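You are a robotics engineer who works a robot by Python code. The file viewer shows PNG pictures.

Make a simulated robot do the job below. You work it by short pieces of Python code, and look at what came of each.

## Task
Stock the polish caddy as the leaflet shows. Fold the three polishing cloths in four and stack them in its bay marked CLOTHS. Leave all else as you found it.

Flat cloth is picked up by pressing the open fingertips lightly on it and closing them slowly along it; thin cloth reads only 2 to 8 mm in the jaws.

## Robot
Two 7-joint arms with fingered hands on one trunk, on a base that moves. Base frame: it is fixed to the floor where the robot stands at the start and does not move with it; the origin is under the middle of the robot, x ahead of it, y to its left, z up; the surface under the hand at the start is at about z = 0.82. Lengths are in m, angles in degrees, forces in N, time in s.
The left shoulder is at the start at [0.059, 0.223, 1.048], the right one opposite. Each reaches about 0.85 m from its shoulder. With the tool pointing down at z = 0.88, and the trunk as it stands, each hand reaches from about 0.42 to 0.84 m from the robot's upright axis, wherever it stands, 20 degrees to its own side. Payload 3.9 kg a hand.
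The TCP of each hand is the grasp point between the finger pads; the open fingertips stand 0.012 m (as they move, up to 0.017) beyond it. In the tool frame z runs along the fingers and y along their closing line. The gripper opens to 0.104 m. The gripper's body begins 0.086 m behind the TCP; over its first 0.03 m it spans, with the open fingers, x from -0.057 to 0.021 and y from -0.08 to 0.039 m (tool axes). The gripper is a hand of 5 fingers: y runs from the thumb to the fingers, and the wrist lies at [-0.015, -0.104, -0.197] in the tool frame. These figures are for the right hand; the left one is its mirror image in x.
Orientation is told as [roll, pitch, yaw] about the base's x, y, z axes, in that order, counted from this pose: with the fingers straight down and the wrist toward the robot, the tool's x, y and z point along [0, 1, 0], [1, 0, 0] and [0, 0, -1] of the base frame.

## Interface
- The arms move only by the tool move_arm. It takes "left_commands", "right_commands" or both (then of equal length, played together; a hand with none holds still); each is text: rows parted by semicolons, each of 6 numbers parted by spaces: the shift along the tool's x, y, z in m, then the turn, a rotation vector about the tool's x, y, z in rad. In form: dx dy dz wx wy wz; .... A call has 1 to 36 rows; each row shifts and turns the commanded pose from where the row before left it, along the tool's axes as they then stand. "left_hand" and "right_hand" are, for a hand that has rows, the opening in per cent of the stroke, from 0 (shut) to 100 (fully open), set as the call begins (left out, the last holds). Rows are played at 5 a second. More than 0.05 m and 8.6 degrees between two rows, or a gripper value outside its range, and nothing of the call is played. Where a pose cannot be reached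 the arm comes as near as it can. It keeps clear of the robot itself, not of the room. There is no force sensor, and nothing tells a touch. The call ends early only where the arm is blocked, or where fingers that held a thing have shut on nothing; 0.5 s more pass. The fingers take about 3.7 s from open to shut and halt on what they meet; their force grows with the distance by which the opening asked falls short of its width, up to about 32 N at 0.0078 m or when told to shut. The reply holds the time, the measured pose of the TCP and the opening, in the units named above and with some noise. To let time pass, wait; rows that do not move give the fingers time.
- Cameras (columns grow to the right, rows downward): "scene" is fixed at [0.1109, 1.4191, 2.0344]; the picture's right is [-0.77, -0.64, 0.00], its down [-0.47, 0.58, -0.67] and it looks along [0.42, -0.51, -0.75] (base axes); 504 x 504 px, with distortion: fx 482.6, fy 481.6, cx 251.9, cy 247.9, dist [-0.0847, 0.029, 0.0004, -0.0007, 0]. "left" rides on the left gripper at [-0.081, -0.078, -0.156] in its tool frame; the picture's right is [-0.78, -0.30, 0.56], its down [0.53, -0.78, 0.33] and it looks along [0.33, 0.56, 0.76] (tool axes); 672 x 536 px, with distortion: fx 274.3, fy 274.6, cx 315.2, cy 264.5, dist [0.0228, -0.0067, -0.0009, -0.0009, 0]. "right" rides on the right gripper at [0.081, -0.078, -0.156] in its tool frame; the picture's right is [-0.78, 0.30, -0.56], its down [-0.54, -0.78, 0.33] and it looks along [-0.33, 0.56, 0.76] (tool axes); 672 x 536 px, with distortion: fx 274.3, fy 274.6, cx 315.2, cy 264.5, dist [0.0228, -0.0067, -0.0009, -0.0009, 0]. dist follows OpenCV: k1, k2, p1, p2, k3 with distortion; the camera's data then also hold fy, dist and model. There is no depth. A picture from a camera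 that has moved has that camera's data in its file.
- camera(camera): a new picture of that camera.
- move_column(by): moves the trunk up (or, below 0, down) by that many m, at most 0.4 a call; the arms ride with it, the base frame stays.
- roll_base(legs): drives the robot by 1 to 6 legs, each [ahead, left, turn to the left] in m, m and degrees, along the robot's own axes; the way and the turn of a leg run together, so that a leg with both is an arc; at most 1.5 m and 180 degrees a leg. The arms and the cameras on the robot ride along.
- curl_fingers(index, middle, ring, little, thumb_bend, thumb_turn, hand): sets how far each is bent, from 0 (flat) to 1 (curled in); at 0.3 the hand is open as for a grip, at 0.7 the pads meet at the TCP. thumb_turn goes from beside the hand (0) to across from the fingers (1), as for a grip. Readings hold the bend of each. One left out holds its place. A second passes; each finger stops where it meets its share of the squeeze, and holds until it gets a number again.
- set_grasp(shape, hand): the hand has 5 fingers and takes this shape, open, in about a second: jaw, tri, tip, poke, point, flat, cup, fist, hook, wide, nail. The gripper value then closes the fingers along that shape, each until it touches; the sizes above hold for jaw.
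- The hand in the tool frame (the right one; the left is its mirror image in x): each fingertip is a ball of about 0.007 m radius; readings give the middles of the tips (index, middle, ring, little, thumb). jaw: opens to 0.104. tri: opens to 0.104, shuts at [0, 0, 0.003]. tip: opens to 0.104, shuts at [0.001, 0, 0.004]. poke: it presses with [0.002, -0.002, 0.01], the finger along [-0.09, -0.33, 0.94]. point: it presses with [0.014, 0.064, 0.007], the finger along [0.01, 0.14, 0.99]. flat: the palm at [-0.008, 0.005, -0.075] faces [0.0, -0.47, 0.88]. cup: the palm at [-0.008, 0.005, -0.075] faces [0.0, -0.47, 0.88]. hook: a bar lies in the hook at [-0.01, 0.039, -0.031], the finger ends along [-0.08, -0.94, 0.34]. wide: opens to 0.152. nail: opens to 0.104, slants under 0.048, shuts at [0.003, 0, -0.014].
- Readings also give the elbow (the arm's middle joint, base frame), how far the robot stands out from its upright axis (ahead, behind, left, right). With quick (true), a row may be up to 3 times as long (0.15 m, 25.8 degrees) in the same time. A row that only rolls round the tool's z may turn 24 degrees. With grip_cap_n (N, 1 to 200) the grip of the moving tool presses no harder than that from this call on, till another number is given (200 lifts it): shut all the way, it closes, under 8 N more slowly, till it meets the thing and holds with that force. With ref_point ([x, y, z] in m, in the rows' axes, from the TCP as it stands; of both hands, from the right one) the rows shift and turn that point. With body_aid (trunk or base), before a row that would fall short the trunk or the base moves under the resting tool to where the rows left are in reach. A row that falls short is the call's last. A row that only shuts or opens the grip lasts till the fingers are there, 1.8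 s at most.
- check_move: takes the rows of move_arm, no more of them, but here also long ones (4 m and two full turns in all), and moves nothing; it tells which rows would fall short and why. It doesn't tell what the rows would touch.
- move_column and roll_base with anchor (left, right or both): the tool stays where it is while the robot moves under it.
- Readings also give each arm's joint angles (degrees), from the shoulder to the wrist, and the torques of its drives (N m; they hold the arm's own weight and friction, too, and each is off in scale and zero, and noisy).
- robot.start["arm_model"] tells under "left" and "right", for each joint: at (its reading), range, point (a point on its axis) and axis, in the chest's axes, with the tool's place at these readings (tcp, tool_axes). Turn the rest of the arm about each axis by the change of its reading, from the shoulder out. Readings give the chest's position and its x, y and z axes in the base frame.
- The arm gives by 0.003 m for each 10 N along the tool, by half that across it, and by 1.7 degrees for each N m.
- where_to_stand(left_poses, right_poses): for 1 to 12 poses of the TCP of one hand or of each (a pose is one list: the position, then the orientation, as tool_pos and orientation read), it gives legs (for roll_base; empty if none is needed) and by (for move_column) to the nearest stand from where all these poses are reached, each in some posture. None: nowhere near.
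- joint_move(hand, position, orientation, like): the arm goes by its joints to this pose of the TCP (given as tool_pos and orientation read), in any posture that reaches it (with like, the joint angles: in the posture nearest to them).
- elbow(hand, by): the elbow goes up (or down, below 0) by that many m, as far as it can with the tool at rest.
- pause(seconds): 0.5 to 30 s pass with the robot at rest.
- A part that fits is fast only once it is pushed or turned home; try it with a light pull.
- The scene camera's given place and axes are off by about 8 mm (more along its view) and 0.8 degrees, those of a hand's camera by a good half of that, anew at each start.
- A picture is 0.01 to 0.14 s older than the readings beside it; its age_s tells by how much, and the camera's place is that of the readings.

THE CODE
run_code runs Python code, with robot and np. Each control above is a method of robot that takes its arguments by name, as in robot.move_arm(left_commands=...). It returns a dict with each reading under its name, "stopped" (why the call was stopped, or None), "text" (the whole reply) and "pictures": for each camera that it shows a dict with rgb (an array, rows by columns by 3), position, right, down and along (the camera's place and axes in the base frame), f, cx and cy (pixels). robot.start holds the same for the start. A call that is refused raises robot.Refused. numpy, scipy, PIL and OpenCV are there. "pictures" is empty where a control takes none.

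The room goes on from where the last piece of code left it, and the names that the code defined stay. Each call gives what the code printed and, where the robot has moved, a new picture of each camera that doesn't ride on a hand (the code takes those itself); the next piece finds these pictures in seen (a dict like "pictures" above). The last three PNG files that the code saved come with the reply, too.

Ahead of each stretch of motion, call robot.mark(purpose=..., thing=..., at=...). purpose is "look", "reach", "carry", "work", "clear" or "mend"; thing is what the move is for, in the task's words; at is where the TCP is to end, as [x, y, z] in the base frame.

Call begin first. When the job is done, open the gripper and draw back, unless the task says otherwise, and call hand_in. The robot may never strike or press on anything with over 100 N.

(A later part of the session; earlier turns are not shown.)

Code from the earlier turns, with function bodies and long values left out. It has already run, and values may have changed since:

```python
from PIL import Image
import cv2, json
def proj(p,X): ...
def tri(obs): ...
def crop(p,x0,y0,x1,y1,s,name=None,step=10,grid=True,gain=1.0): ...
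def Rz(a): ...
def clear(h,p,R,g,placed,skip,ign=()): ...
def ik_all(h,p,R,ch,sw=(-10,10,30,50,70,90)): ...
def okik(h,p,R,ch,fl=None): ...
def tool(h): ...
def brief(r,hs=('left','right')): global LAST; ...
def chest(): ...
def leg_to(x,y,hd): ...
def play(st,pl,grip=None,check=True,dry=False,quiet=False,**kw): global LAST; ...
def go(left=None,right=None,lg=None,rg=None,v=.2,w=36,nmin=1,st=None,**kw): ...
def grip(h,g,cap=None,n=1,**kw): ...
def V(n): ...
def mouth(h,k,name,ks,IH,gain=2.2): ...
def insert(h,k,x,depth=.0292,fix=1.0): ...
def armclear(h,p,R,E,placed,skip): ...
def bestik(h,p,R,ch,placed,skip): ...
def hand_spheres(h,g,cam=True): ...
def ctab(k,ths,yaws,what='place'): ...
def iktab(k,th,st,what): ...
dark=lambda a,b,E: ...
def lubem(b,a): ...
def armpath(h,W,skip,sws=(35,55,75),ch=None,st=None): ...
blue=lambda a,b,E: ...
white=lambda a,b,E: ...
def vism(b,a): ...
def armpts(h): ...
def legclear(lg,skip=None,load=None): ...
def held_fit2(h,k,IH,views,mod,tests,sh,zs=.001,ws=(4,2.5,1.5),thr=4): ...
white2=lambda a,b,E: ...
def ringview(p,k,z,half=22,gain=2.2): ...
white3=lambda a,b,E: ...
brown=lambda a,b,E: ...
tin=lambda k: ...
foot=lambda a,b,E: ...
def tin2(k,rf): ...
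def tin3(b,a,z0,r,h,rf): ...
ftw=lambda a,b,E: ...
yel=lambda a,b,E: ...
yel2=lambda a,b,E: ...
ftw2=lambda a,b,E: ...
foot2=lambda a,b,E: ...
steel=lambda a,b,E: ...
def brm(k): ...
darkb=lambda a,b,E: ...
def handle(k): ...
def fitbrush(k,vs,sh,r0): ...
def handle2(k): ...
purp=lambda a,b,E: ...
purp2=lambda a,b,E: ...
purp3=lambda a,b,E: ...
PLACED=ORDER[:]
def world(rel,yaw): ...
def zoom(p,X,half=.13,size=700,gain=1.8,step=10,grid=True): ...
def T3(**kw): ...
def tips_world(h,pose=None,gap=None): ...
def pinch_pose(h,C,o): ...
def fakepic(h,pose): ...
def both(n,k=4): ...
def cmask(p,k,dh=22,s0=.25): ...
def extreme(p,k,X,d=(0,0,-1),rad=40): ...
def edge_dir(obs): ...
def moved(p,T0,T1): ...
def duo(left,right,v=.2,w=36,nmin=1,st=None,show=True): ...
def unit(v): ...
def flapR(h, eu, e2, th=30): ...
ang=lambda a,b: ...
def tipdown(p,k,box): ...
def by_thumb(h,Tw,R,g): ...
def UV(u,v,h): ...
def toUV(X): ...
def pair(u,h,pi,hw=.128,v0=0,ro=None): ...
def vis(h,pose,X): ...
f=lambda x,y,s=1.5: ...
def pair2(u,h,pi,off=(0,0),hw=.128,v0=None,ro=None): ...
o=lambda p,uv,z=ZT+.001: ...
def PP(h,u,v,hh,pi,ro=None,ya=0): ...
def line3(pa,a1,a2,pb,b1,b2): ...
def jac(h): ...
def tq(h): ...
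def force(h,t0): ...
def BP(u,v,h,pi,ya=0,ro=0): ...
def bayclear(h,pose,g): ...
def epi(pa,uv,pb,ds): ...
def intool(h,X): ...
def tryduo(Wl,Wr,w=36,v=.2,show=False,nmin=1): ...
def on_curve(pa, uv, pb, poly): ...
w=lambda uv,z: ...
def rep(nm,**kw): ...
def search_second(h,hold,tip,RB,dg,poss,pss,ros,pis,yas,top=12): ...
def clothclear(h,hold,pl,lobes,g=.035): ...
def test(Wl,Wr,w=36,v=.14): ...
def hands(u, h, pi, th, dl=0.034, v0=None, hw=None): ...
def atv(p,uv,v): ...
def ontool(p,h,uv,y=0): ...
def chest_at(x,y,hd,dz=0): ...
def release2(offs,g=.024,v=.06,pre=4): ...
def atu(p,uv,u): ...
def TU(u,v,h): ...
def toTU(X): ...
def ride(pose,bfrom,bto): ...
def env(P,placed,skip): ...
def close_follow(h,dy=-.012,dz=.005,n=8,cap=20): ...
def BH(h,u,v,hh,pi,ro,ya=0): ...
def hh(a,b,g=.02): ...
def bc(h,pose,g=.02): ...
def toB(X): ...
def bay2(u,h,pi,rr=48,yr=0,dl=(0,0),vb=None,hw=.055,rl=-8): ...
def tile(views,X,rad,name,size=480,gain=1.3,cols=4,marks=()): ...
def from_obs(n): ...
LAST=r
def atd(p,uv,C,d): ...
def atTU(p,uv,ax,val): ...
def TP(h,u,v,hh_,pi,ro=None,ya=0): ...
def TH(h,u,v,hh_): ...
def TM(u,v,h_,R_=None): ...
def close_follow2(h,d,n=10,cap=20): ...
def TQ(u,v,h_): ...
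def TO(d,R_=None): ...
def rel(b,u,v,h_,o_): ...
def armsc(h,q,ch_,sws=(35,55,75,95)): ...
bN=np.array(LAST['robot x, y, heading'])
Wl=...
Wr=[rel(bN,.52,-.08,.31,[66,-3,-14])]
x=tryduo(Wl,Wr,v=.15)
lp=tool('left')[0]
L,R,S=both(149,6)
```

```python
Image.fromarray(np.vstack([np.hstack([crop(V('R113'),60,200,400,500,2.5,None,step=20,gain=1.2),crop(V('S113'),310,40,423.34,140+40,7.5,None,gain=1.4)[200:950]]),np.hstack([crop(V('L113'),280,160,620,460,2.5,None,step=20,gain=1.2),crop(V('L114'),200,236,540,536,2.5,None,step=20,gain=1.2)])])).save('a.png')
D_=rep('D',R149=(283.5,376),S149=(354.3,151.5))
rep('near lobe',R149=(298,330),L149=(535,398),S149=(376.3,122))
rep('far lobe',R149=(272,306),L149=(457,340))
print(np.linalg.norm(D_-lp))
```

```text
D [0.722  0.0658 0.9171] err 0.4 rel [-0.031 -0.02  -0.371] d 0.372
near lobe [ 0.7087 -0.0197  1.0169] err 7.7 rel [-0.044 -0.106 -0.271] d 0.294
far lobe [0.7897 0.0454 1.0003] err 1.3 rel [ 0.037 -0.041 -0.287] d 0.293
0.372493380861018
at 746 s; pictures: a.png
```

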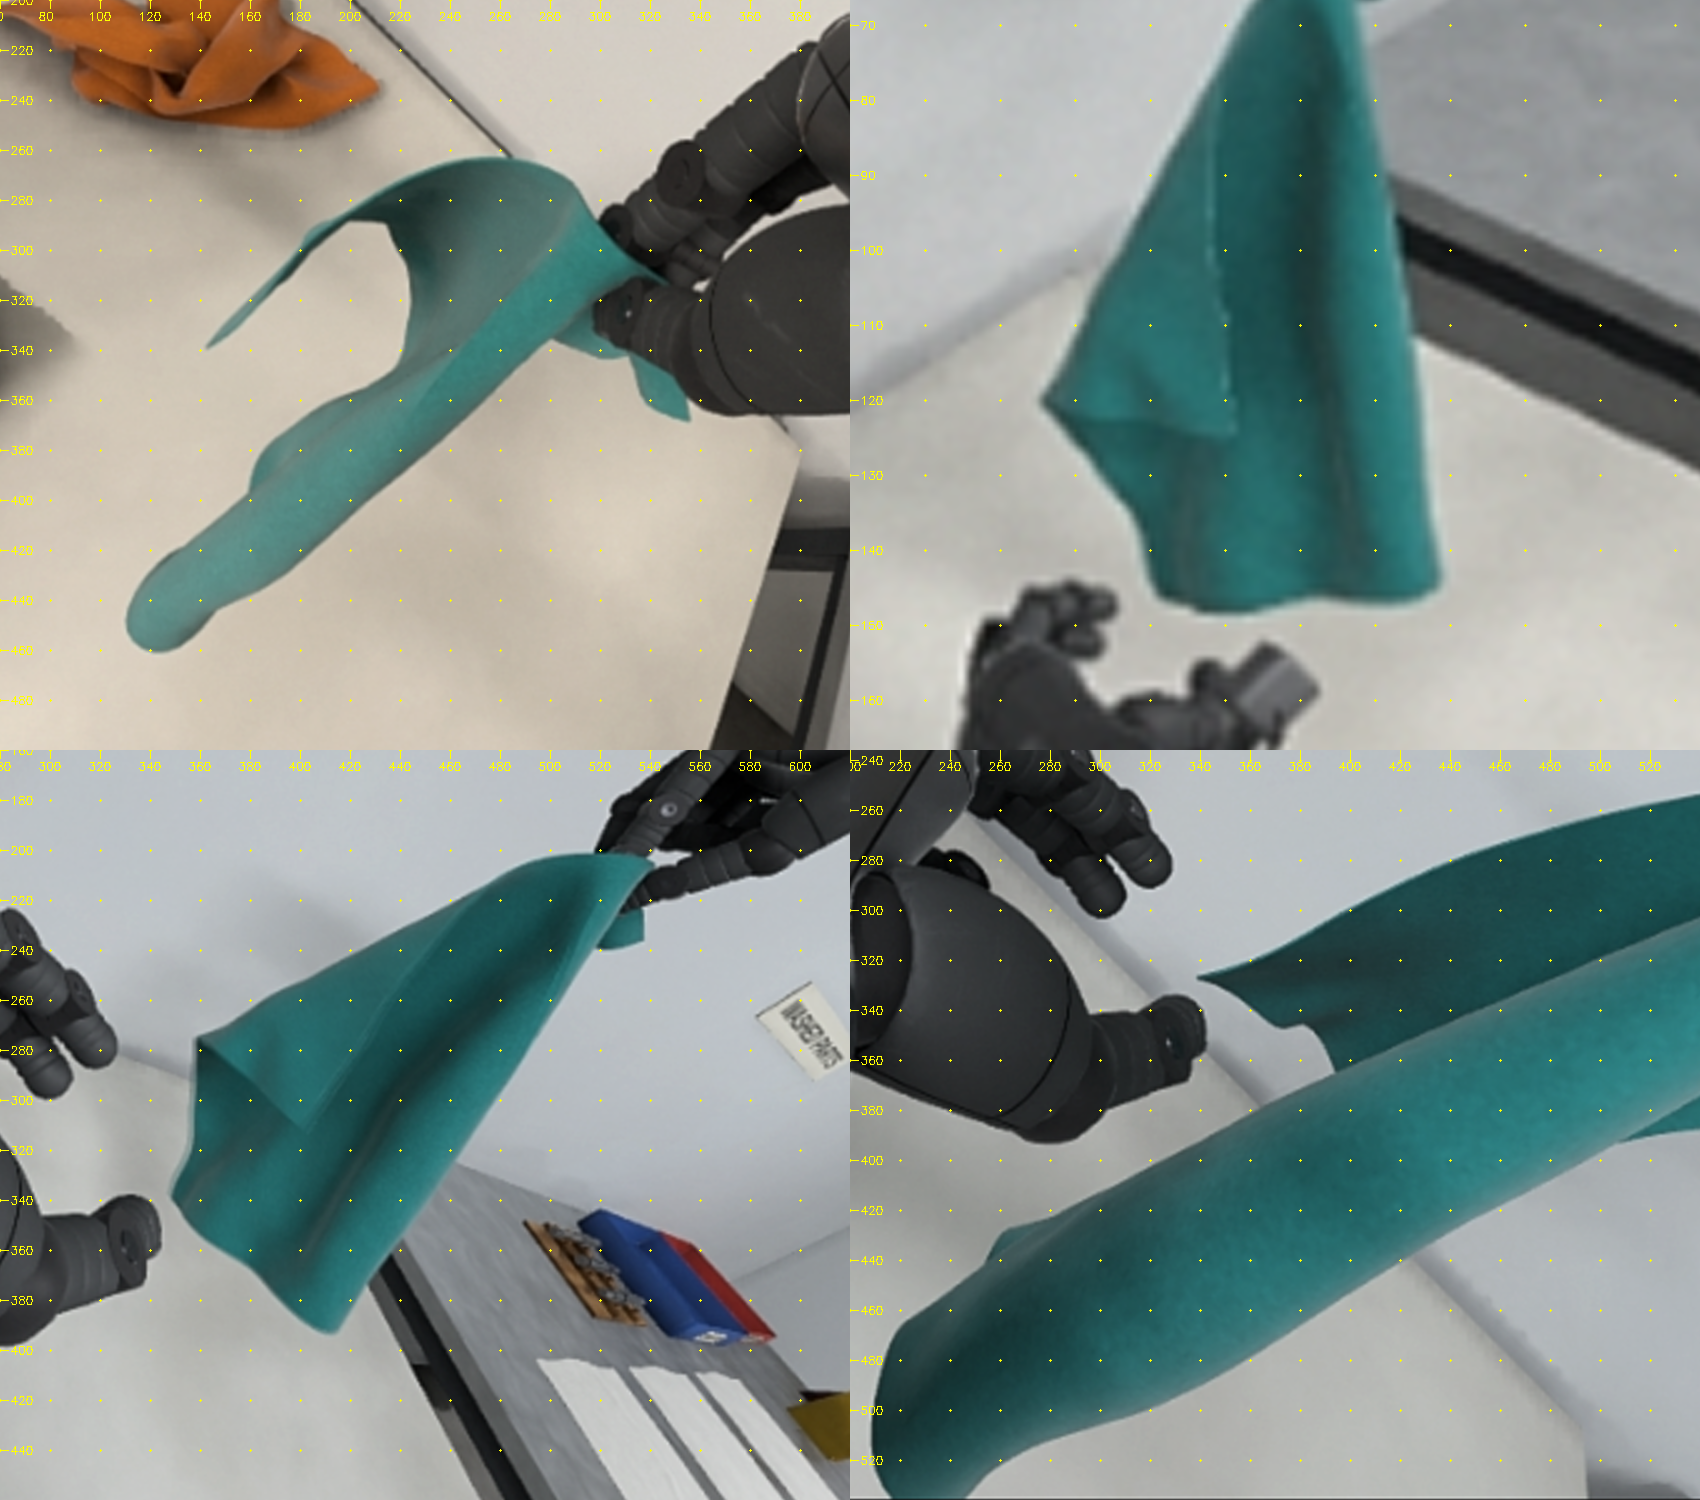

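```python
bN=np.array(LAST['robot x, y, heading']);hp,hR=tool('left')
Wl=[rel(bN,.55,.06,.475,[0,-5,-8])];Q=Wl[0][1]@hR.T
pts={'D':D_-hp,'near':np.array([-.044,-.106,-.271]),'far':np.array([.037,-.041,-.287])}
for k,v_ in pts.items(): print(k,toUV(Wl[0][0]+Q@v_).round(3))
Wr=[rel(bN,.50,-.15,.235,[72,-3,-3]),rel(bN,.525,-.105,.155,[78,-2,8])]
x=tryduo(Wl,Wr,v=.12,w=30,show=True)
clothclear('right','left',x[1],[hp+v_ for v_ in pts.values()],g=.03)
print(vis('right',Wr[-1],Wl[0][0]+Q@pts['D']),vis('right',Wr[-1],Wl[0][0]+Q@pts['far']),[round(clear('right',*q,.03,PLACED,None)[0],3) for q in x[1]['right']][-1])
```

```text
D [0.512 0.054 0.105]
near [ 0.464 -0.018  0.204]
far [0.565 0.007 0.188]
dist [280, 292, 307, 322, 337, 348, 354, 357, 359, 360, 361]
clear 242 rows 11
{'left': [18, 19, 19, 20, 21, 22, 23, 24, 25, 25, 26], 'right': [25, 25, 25, 27, 30, 30, 30, 30, 30, 30, 30]}
ok rows 11 dist 0.28 0.361
cloth [134, 138, 141, 144, 142, 134, 123, 114, 104, 99, 94]
([247, 343], 'ok') ([235, 257], 'ok') 0.111
at 746 s; pictures: scene
```

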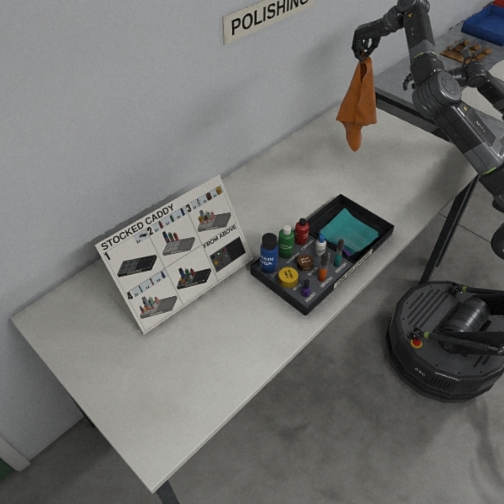

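```python
Wr=[rel(bN,.50,-.14,.235,[72,-3,-3]),rel(bN,.53,-.07,.15,[78,-2,8])]
x=tryduo(Wl,Wr,v=.11,w=25)
robot.mark(purpose='reach',thing='lower hem of the orange polishing cloth',at=Wr[-1][0].round(3).tolist())
play(*x);brief(robot.pause(seconds=3),())
L,R,S=both(150,3);lp=tool('left')[0]
Image.fromarray(np.hstack([crop(L,280,240,600,480,2.9,None,step=20,gain=1.3),crop(R,60,170,380,410,2.9,None,step=20,gain=1.3)])).save('a.png')
c=proj(S,lp+[0,0,-.2]);crop(S,c[0]-55,c[1]-60,c[0]+55,c[1]+60,9,'c.png',gain=1.5)
```

```text
ok rows 12 dist 0.28 0.352
t 748.6 stopped: None base [0.1259, 0.019, -5.0] chest [0.1059, 0.0191, 1.1771]
  left [0.6796 0.0312 1.2982] [ -0.2  -4.7 -12.8] gap 0.0 q [127.4, 20.5, -86.8, 72.3, 87.3, -84.9, 45.9] el [0.427, 0.311, 1.358]
  right [ 0.6479 -0.0964  0.9724] [78.  -2.   3.3] gap 0.0295 q [33.3, 33.0, -30.2, 90.1, 103.6, -40.4, 21.5] el [0.268, -0.39, 0.946]
  NOTE ["left joints allow a turn about the tool's z of: [90.0, -80.0]", "right joints allow a turn about the tool's z of: [150.0, -90.0]"]
t 752.4 stopped: None base [0.126, 0.019, -5.0] chest [0.1059, 0.019, 1.1771]
at 752 s; pictures: scene, a.png, c.png
```

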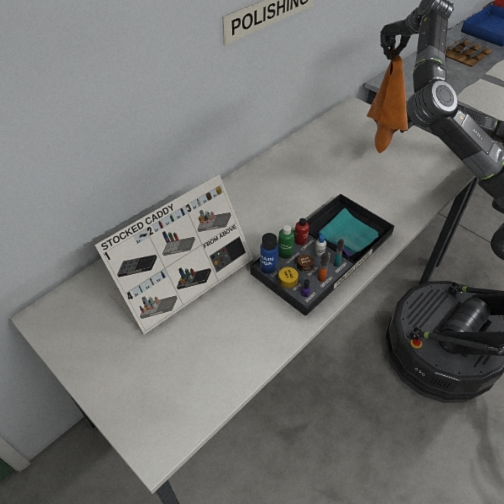

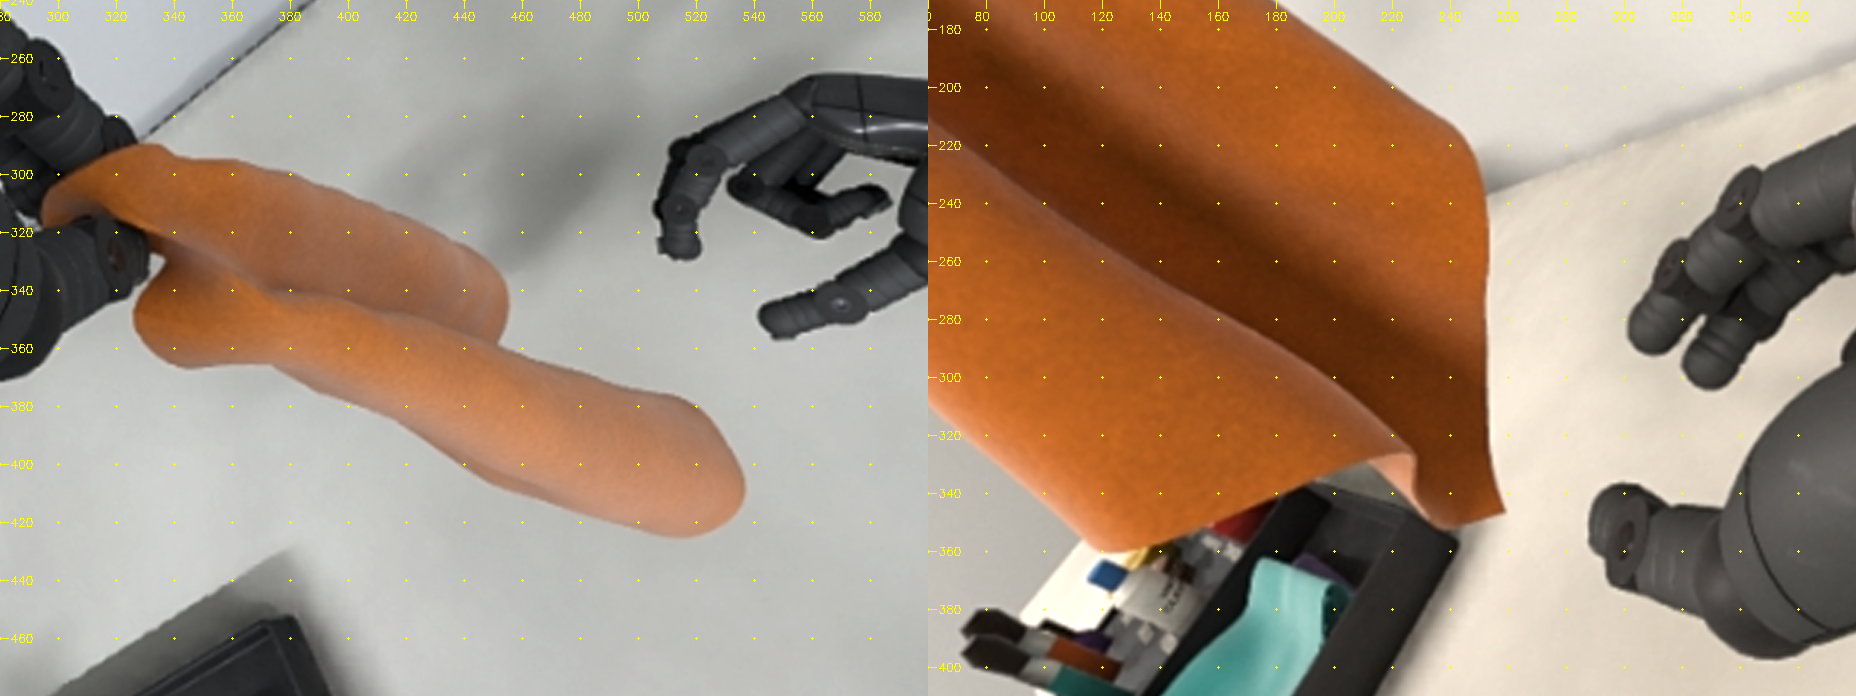

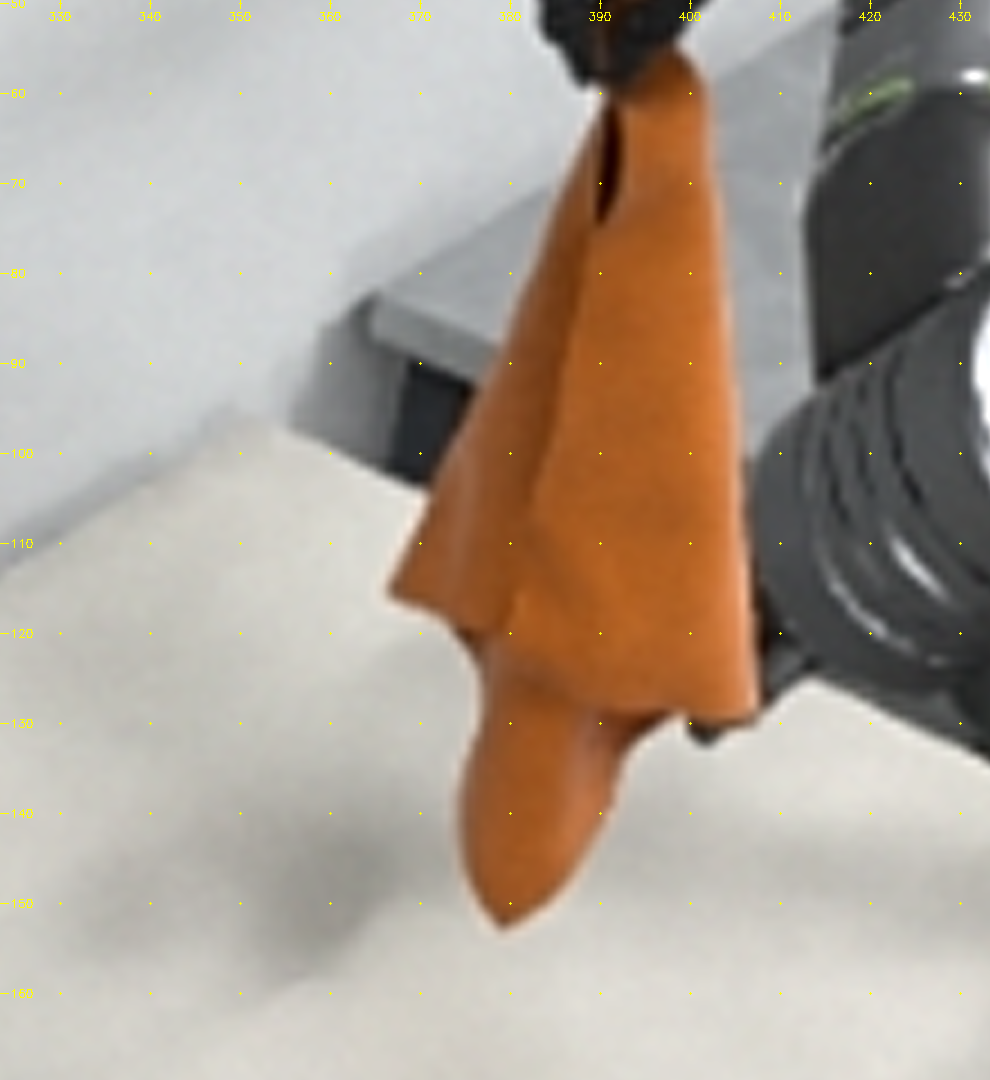

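```python
def moved(p,old,new):
    Q=new[1]@old[1].T;yw=np.degrees(np.arctan2(Q[1,0],Q[0,0]));Q=Rz(yw);q=dict(p)
    q['position']=Q@(np.array(p['position'])-old[0])+new[0]
    for k in('right','down','along'): q[k]=Q@np.array(p[k])
    return q
S9=moved(V('S149'),(hp,hR),tool('left'));R9=moved(V('R149'),(hp,hR),tool('left'))
D2=rep('D',R150=(259,346),S150=(379.5,153));print(proj(S9,D2),proj(R9,D2),intool('right',D2))
Sp=[(379.5,153),(376,148),(374.3,140),(375.5,133),(377,127),(376,123)];Sp9=[(354.3,151.5),(350,147),(346,138),(345.5,130),(343,124),(336,120)]
for uv in[(254,330),(252.5,300),(252,270),(253,245),(248,225)]:
    X,e=on_curve(R,uv,S,Sp);Y,e_=on_curve(R,uv,S9,Sp9);print(uv,intool('right',X).round(3),round(e,1),intool('right',Y).round(3),round(e_,1),round(np.linalg.norm(X-D2),3),round(np.linalg.norm(Y-D2),3),round(np.linalg.norm(Y-lp),3),proj(L,Y).round(0))
X,e=tri([(R,np.array([245.,218])),(L,np.array([452.,335])),(R9,np.array([268.,300]))]);print('far lobe',intool('right',X),e)
Sp=[(379.5,153),(385,148),(390,140),(393,133),(398,129)]
for uv in[(245,352),(234,349),(228,340)]:
    X,e=on_curve(R,uv,S,Sp);print('near hem',uv,intool('right',X).round(3),round(e,1))
X,e=tri([(R,np.array([226.,327])),(L,np.array([535.,398]))]);print('near lobe',intool('right',X),e)
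print(intool('right',lp))
```

```text
D [0.6417 0.0253 0.9274] err 0.9 rel [-0.038 -0.006 -0.371] d 0.373
[354.6129 151.1284] [285.3595 374.5221] [-0.0187 -0.0007  0.1287]
(254, 330) [-0.006  0.012  0.128] 0.1 [-0.006  0.013  0.13 ] 0.0 0.018 0.018 0.359 [457. 388.]
(252.5, 300) [0.014 0.033 0.112] 0.1 [0.014 0.033 0.111] 0.1 0.05 0.05 0.334 [450. 369.]
(252, 270) [0.035 0.045 0.078] 0.1 [0.035 0.044 0.077] 0.1 0.086 0.087 0.309 [455. 348.]
(253, 245) [0.048 0.058 0.062] 0.5 [0.048 0.058 0.061] 0.1 0.111 0.111 0.296 [452. 333.]
(248, 225) [0.061 0.069 0.057] 5.4 [0.06  0.074 0.064] 0.0 0.128 0.127 0.284 [438. 325.]
far lobe [0.0625 0.0586 0.0556] [array([-3.5, 13.9]), array([-1.3, -6.3]), array([-1.7, -2.6])]
near hem (245, 352) [-0.002 -0.015  0.112] 0.7
near hem (234, 349) [ 0.007 -0.015  0.119] 0.2
near hem (228, 340) [ 0.022 -0.017  0.092] 0.1
near lobe [ 0.0387 -0.0364  0.049 ] [array([-13.9,  20.9]), array([ -9.9, -13.8])]
[0.3432 0.0503 0.0555]
at 752 s; pictures: none, as the robot has not moved
```

```python
rp,rR=tool('right');Wd=lambda t: rp+rR@np.array(t)
hem=[Wd(t) for t in[(.06,.074,.064),(.048,.058,.061),(.035,.045,.078),(.014,.033,.112),(-.006,.012,.129),(-.019,-.001,.129),(-.002,-.015,.115),(.022,-.017,.092),(.035,-.02,.06),(.042,-.03,.046),(.05,-.05,.05),(.07,-.06,.09)]]
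Hs=np.concatenate([np.linspace(a,b,5) for a,b in zip(hem[:-1],hem[1:])]);Cl=np.concatenate([Hs+(lp-Hs)*t for t in np.arange(0,.4,.02)])
Pp=Wd((.03,.029,.116));ch=chest();gP=.03;Sx=hand_spheres('right',gP);res=[]
for ro in(78,88,98):
  for pi in(-2,-12):
    for ya in(3,13,23,33):
        P=pinch_pose('right',Pp,[ro,pi,ya]);m=min(okik('right',*P,ch,0),okik('right',P[0]-.05*P[1][:,2],P[1],ch,0))
        cs=[(np.linalg.norm((Sx[:,:3]@P[1].T+P[0]-d*P[1][:,2])[:,None]-Cl[None],axis=2)-Sx[:,3][:,None]).min() for d in(0,.02,.04)]
        print(ro,pi,ya,'ik',round(m),'cloth',np.round(np.array(cs)*1000),'table',round(clear('right',*P,gP,PLACED,None)[0],3))
```

```text
78 -2 3 ik 30 cloth [-4.  3. -4.] table 0.113
78 -2 13 ik 30 cloth [-1.  8.  3.] table 0.113
78 -2 23 ik 30 cloth [ 0. 10. 11.] table 0.113
78 -2 33 ik 30 cloth [ 3. 12. 11.] table 0.113
78 -12 3 ik 30 cloth [-7.  0. -6.] table 0.113
78 -12 13 ik 30 cloth [-7.  3.  0.] table 0.113
78 -12 23 ik 30 cloth [-3.  4.  7.] table 0.113
78 -12 33 ik 29 cloth [-2.  7. 13.] table 0.113
88 -2 3 ik 30 cloth [-4.  4.  1.] table 0.097
88 -2 13 ik 30 cloth [-1.  8.  6.] table 0.097
88 -2 23 ik 30 cloth [ 3. 12. 12.] table 0.097
88 -2 33 ik -99 cloth [ 7. 12. 14.] table 0.097
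88 -12 3 ik 24 cloth [-4.  2. -2.] table 0.079
88 -12 13 ik 22 cloth [-0.  6.  3.] table 0.079
88 -12 23 ik 30 cloth [ 3. 10.  9.] table 0.079
88 -12 33 ik -99 cloth [ 7. 12. 15.] table 0.079
98 -2 3 ik 26 cloth [-4.  4.  6.] table 0.062
98 -2 13 ik 16 cloth [-1.  8. 10.] table 0.062
98 -2 23 ik 30 cloth [ 3. 12. 14.] table 0.062
98 -2 33 ik -99 cloth [ 7. 12. 16.] table 0.062
98 -12 3 ik 26 cloth [-4.  3.  3.] table 0.045
98 -12 13 ik 16 cloth [-0.  7.  7.] table 0.045
98 -12 23 ik 28 cloth [ 3. 11. 13.] table 0.045
98 -12 33 ik -99 cloth [ 7. 12. 17.] table 0.045
at 752 s; pictures: none, as the robot has not moved
```

```python
o_=[82,-2,22];P=pinch_pose('right',Pp,o_);Rr_=P[1]
Wr=[(P[0]-.05*Rr_[:,2],Rr_),P]
for s in ik_all('right',*P,ch,sw=(10,30,50,70)):
    if s['fl']==0: print(s['sw'],s['q'].round(),round(s['d'],3))
pl=go(right=Wr,v=.07,dry=True)
print([round((np.linalg.norm((Sx[:,:3]@q[1].T+q[0])[:,None]-Cl[None],axis=2)-Sx[:,3][:,None]).min()*1000) for q in pl['right']])
robot.mark(purpose='reach',thing='lower hem of the orange polishing cloth',at=P[0].round(3).tolist())
go(right=Wr,v=.07)
L,R,S=both(151,2)
Image.fromarray(np.hstack([crop(L,380,260,600,440,4.2,None,step=20,gain=1.3),crop(R,180,220,400,400,4.2,None,step=20,gain=1.6)])).save('a.png')
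```

```text
10 [ 43.   1. -13.  64.  89. -70.   9.] 0.556
30 [ 46.  10. -31.  64. 106. -59.   8.] 0.556
50 [ 53.  18. -50.  64. 127. -50.   2.] 0.556
70 [ 63.  23. -70.  64. 151. -43. -10.] 0.556
in reach, rows 12
[50, 47, 44, 32, 20, 11, 8, 12, 13, 12, 7, 3]
t 755.7 stopped: None base [0.126, 0.019, -5.0] chest [0.1062, 0.0198, 1.1784]
  right [0.6721 0.0208 0.9793] [82.1 -2.  21.6] gap 0.0295 q [47.3, 13.2, -35.2, 64.3, 111.4, -56.4, 6.8] el [0.357, -0.29, 0.963]
  NOTE ["right joints allow a turn about the tool's z of: [100.0, -40.0]"]
at 756 s; pictures: scene, a.png
```

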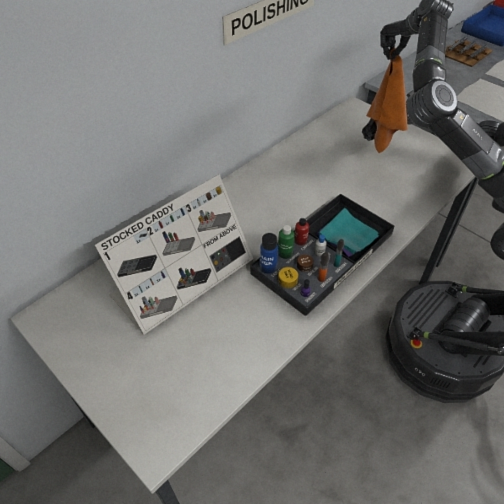

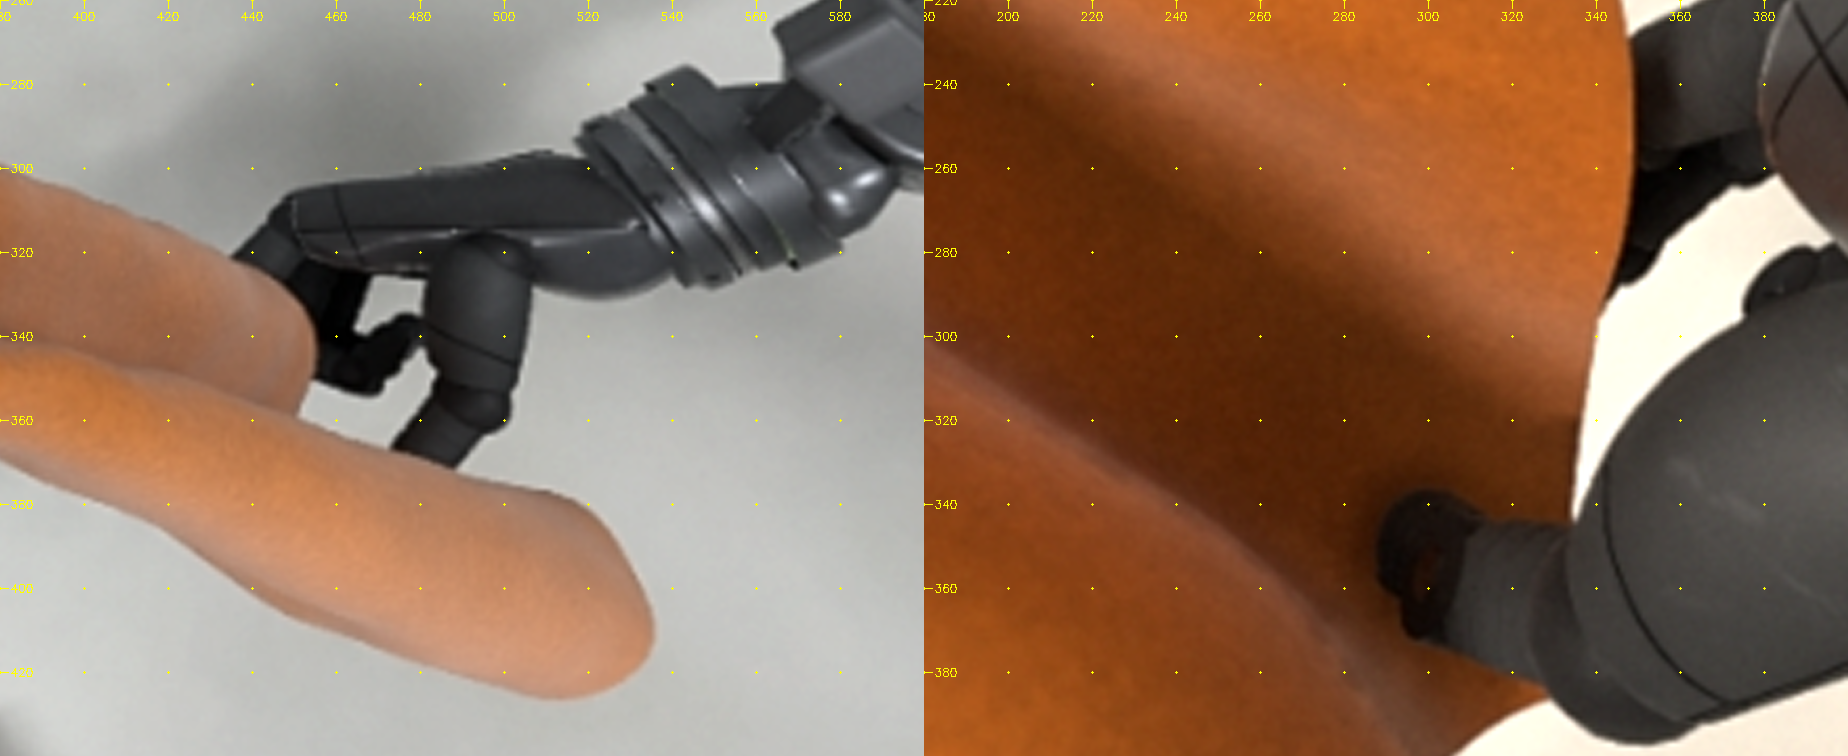

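```python
grip('right',0,cap=20)
bN=np.array(LAST['robot x, y, heading']);d0=np.linalg.norm(tool('left')[0]-tool('right')[0]);print(d0,toUV(tool('left')[0]),toUV(tool('right')[0]))
def arc(a,c,d=.305):
    t=np.radians(a);e=np.array([0,np.sin(t),np.cos(t)])*d/2;return np.array(c)+e,np.array(c)-e
Wl=[];Wr=[]
for a,c,rl,rr,yl,yr in((25,(.53,.025,.318),-5,62,-6,18),(57,(.5,.005,.318),-15,33,-3,8),(90,(.47,-.01,.32),-25,6,0,0)):
    A1,B1=arc(a,c);Wl.append(rel(bN,*A1,[rl,-7,yl]));Wr.append(rel(bN,*B1,[rr,-6,yr]))
x=tryduo(Wl,Wr,v=.13,w=30,show=True)
```

```text
t 758.1 stopped: None base [0.126, 0.019, -5.0] chest [0.1062, 0.0198, 1.1784]
  right [0.6722 0.0208 0.9794] [82.1 -2.  21.6] gap 0.0 q [47.3, 13.2, -35.2, 64.3, 111.4, -56.4, 6.8] el [0.357, -0.29, 0.963]
  NOTE ["right joints allow a turn about the tool's z of: [100.0, -40.0]"]
  tips [[0.0091, 0.0034, 0.0038], [-0.0061, 0.0051, 0.0043], [-0.0246, -0.0067, -0.0613], [-0.0363, -0.0081, -0.0663], [-0.0001, -0.0065, 0.0044]] bend [0.69, 0.7, 0.99, 0.99, 0.7, 1.0]
0.3188193935748586 [0.5505 0.0606 0.4757] [0.544  0.0492 0.1572]
dist [316, 311, 306, 303, 301, 301, 302, 302, 302, 301, 299, 299, 299, 301, 303, 305]
clear 175 rows 16
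{'left': [26, 27, 29, 30, 30, 30, 30, 30, 30, 30, 30, 30, 29, 27, 25, 24], 'right': [30, 30, 30, 30, 30, 30, 30, 30, 30, 30, 29, 28, 27, 26, 26, 26]}
ok rows 16 dist 0.299 0.316
at 759 s; pictures: scene
```

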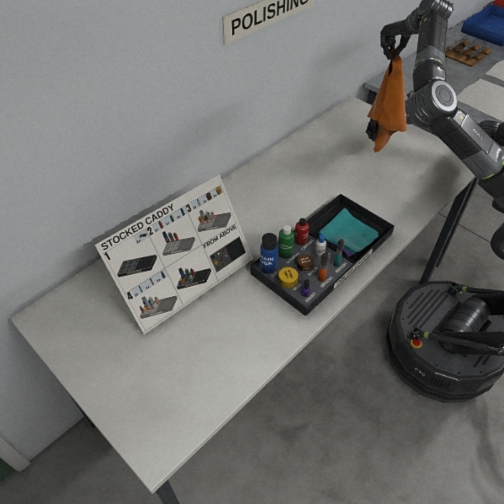

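```python
robot.mark(purpose='work',thing='orange polishing cloth: stretch it so that it unrolls',at=Wr[-1][0].round(3).tolist())
play(*x);brief(robot.pause(seconds=2),())
L,R,S=both(152,3);lp=tool('left')[0]
Image.fromarray(np.hstack([crop(L,0,0,672,536,1.4,None,grid=False,gain=1.3),crop(R,0,0,672,536,1.4,None,grid=False,gain=1.3)])).save('a.png')
c=proj(S,UV(.47,0,.2));crop(S,c[0]-60,c[1]-60,c[0]+60,c[1]+60,8,'c.png',gain=1.5)
```

```text
t 763.1 stopped: None base [0.126, 0.019, -5.0] chest [0.1051, 0.02, 1.1789]
  left [0.6067 0.1187 1.1426] [-25.2  -7.   -5.2] gap 0.0 q [110.4, 59.2, -87.0, 120.3, 76.4, -61.5, 75.3] el [0.362, 0.493, 1.237]
  right [ 0.5803 -0.1832  1.1419] [ 5.9 -6.  -5.1] gap 0.0 q [84.6, 43.3, -50.6, 117.9, 61.3, -100.8, 61.9] el [0.352, -0.441, 1.159]
  NOTE ["left joints allow a turn about the tool's z of: [210.0, -150.0]", "right joints allow a turn about the tool's z of: [140.0, -210.0]"]
t 765.9 stopped: None base [0.126, 0.019, -5.0] chest [0.1051, 0.0201, 1.1789]
at 766 s; pictures: scene, a.png, c.png
```

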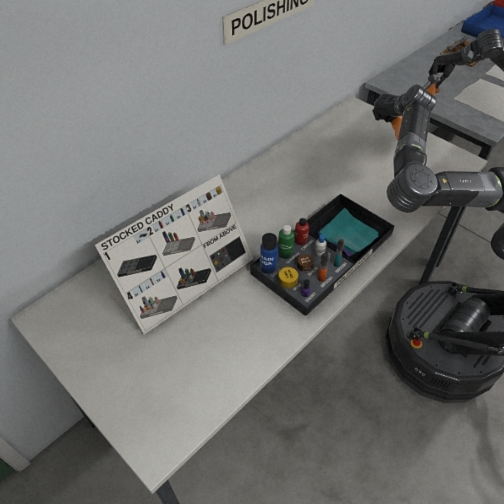

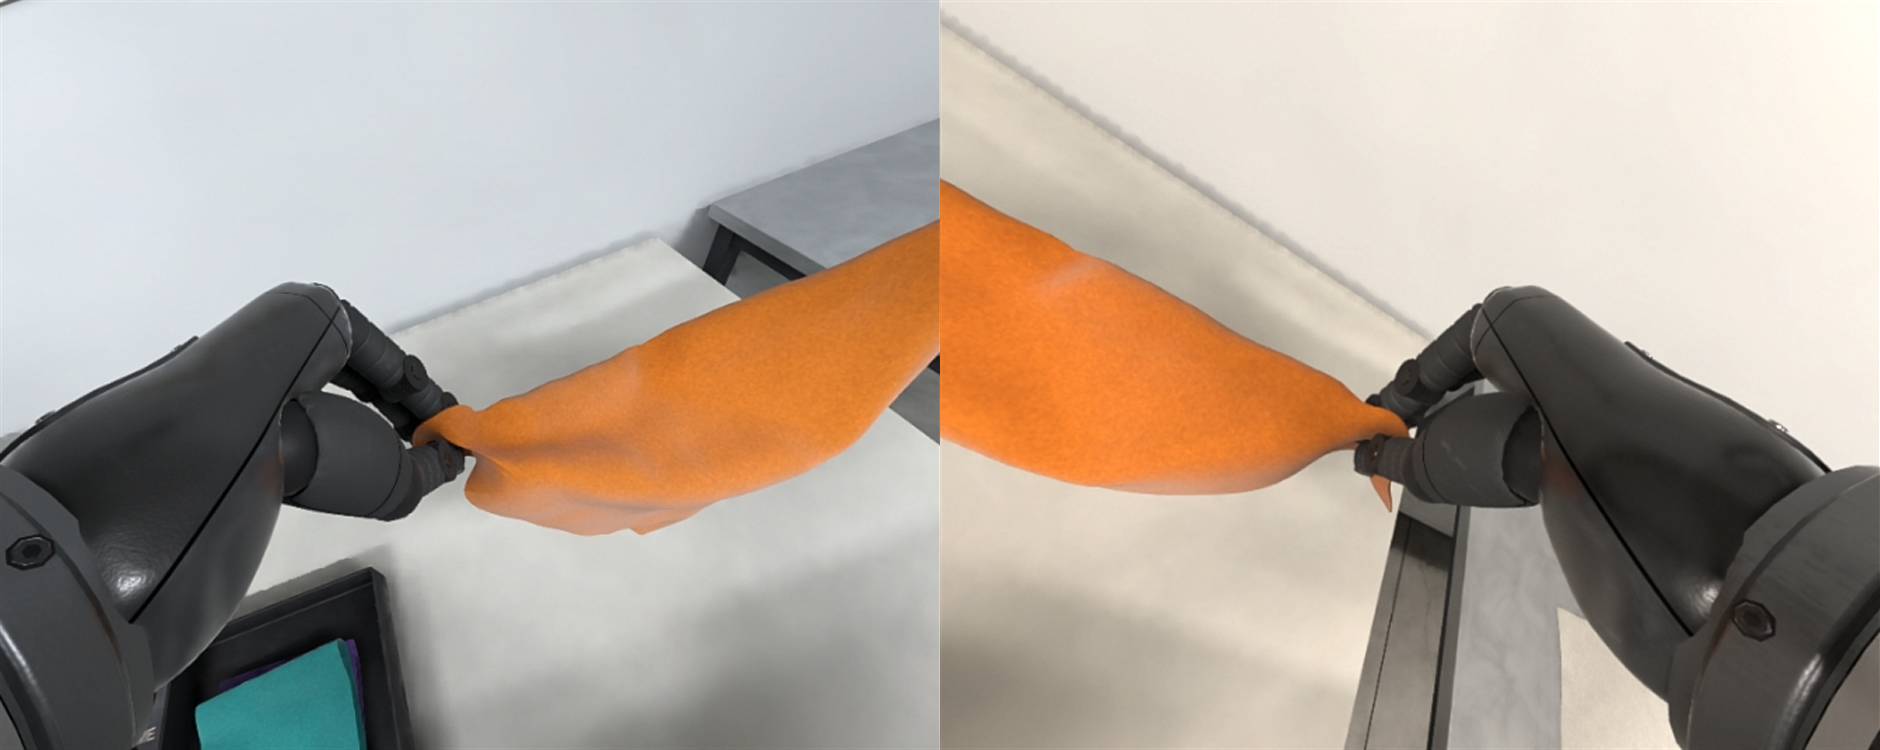

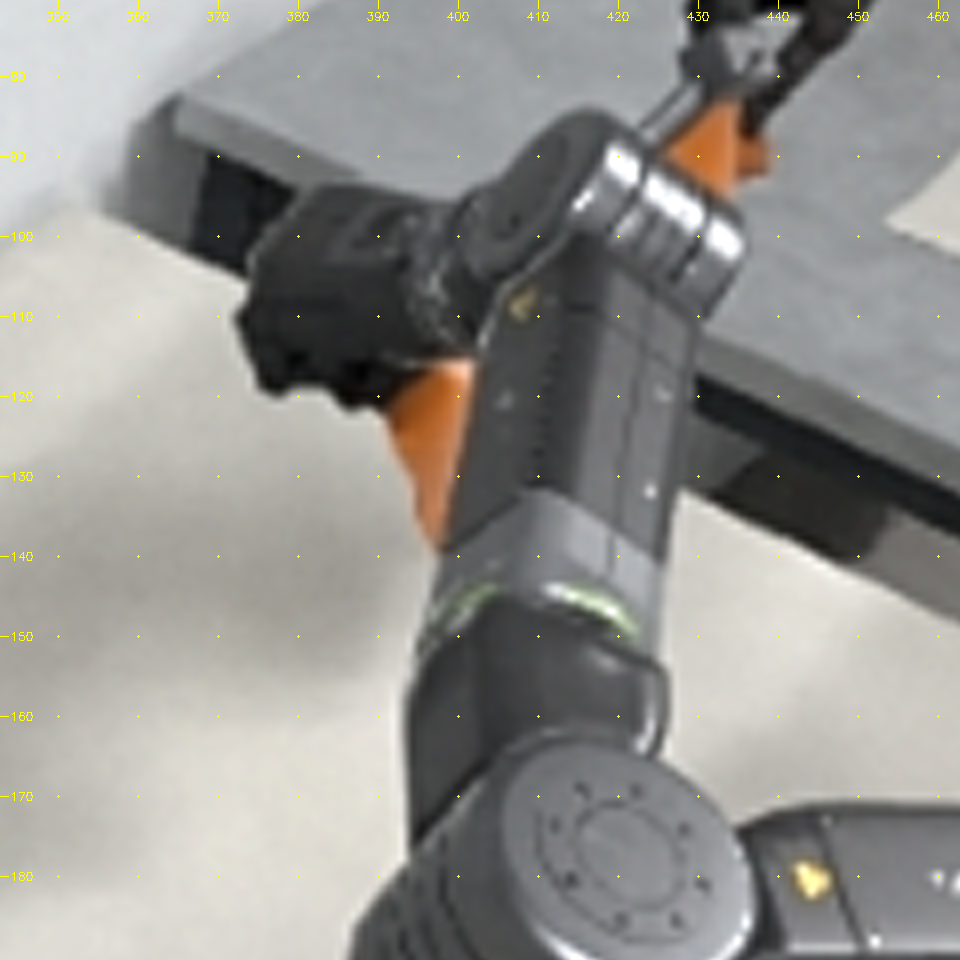

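```python
L,R,S=both(153,8)
def enh(p,x0,y0,x1,y1,s):
    im=crop(p,x0,y0,x1,y1,s,None,grid=False).astype(float);g=im[...,0]*.5+im[...,1]*.5
    m=(im[...,0]-im[...,2])>45;lo,hi=np.percentile(g[m],[1,99.5]);o_=im.copy();o_[m]=np.clip((g[m]-lo)/(hi-lo),0,1)[:,None]*[255,200,140]
    im=np.ascontiguousarray(o_.astype(np.uint8))
    for x_ in range(int(np.ceil(x0/20))*20,x1,20): cv2.putText(im,str(x_),(int((x_-x0)*s)-12,14),0,.45,(0,90,255),1)
    for y_ in range(int(np.ceil(y0/20))*20,y1,20): cv2.putText(im,str(y_),(2,int((y_-y0)*s)+4),0,.45,(0,90,255),1)
    return im
Image.fromarray(np.vstack([enh(L,282,150,672,400,3.4),enh(R,0,120,390,380,3.4)])).save('a.png')
```

```text
at 766 s; pictures: a.png
```

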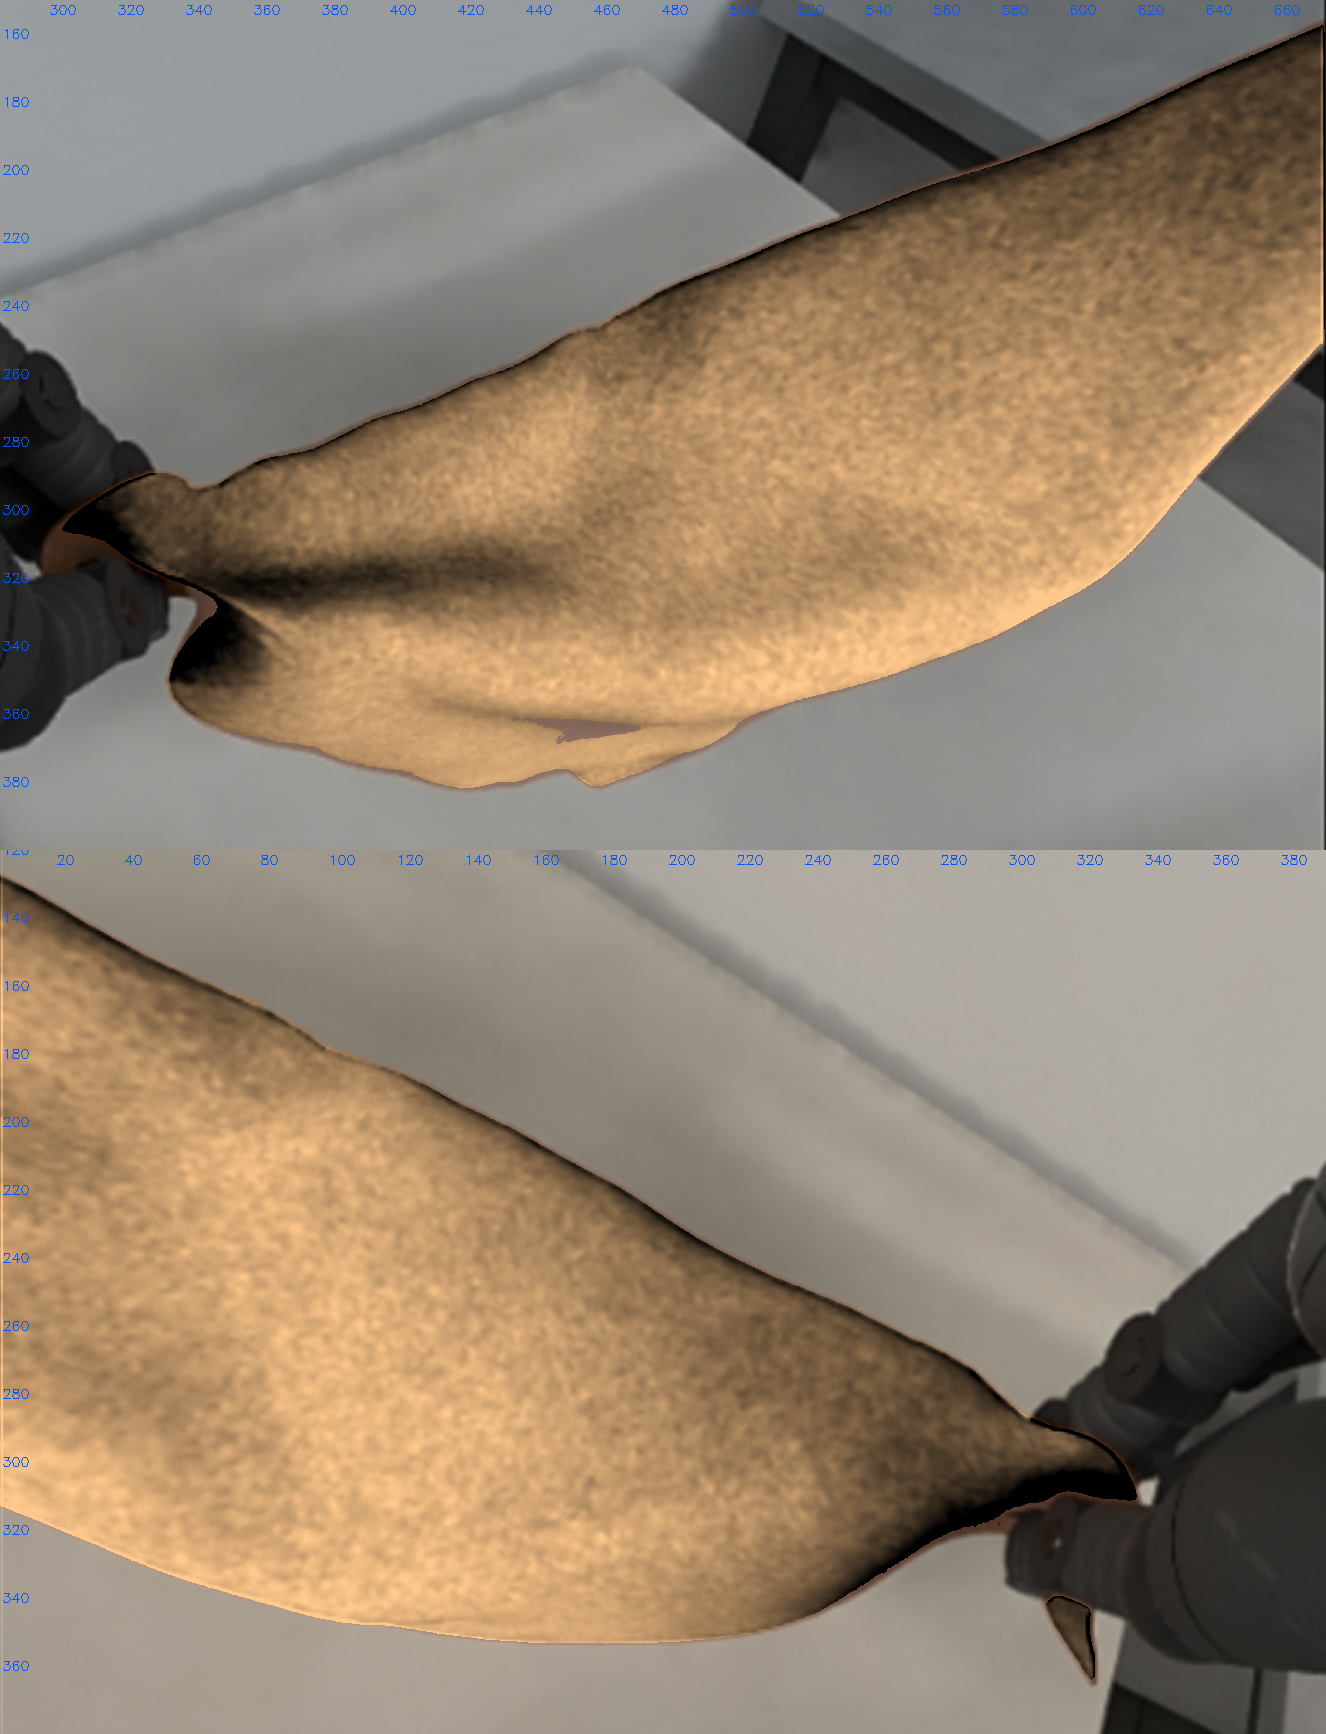

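```python
bN=np.array(LAST['robot x, y, heading'])
Wl=[rel(bN,.45,.145,.30,[-22,-32,0])];Wr=[rel(bN,.45,-.165,.30,[6,-32,0])]
x=tryduo(Wl,Wr,v=.1,w=25,show=True)
robot.mark(purpose='carry',thing='orange polishing cloth to the free table end',at=ride(Wr[0],bN,(-.136,-.025,-5))[0].round(3).tolist())
play(*x)
lg=leg_to(-.136,-.025,-5)
if legclear(lg)>.03: brief(robot.roll_base(legs=[lg]))
brief(robot.pause(seconds=1.5),())
L,R,S=both(154,4);lp=tool('left')[0]
Image.fromarray(np.hstack([crop(L,250,130,672,536,2.2,None,step=40,gain=1.3),crop(R,0,130,422,536,2.2,None,step=40,gain=1.3)])).save('a.png')
crop(S,424,100,504,220,8,'c.png',gain=1.5)
```

```text
dist [304, 305, 306, 307, 308, 309, 310]
clear 170 rows 7
{'left': [22, 19, 15, 11, 8, 5, 4], 'right': [25, 21, 16, 11, 7, 4, 3]}
ok rows 7 dist 0.304 0.31
t 767.9 stopped: None base [0.126, 0.019, -5.0] chest [0.1046, 0.0201, 1.1782]
  left [0.5858 0.1243 1.1221] [-22.3 -32.   -4.8] gap 0.0 q [99.8, 67.3, -88.4, 140.7, 31.9, -58.5, 94.3] el [0.333, 0.519, 1.197]
  right [ 0.5591 -0.1844  1.1232] [  6.2 -32.   -4.9] gap 0.0 q [73.0, 54.1, -54.3, 141.4, 31.7, -88.7, 72.4] el [0.298, -0.478, 1.121]
  NOTE ["left joints allow a turn about the tool's z of: [40.0, -90.0]", "right joints allow a turn about the tool's z of: [80.0, -250.0]"]
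leg [-0.2572, -0.0667, 0.0] clear (np.float64(0.2194758893417027), 'tbr', np.float64(0.0))
t 770.4 stopped: None base [-0.1393, -0.0241, -4.6] chest [-0.1589, -0.024, 1.1782]
  left [0.3231 0.082  1.1222] [-21.9 -32.2  -4.8] gap 0.0 q [99.9, 67.0, -88.4, 140.7, 31.7, -58.8, 94.2] el [0.069, 0.475, 1.198]
  right [ 0.2969 -0.2267  1.123 ] [  6.1 -32.   -4.7] gap 0.0 q [73.0, 54.2, -54.3, 141.5, 31.7, -88.7, 72.4] el [0.037, -0.522, 1.121]
t 772.6 stopped: None base [-0.1393, -0.0241, -4.6] chest [-0.1581, -0.0238, 1.1782]
at 773 s; pictures: scene, a.png, c.png
```

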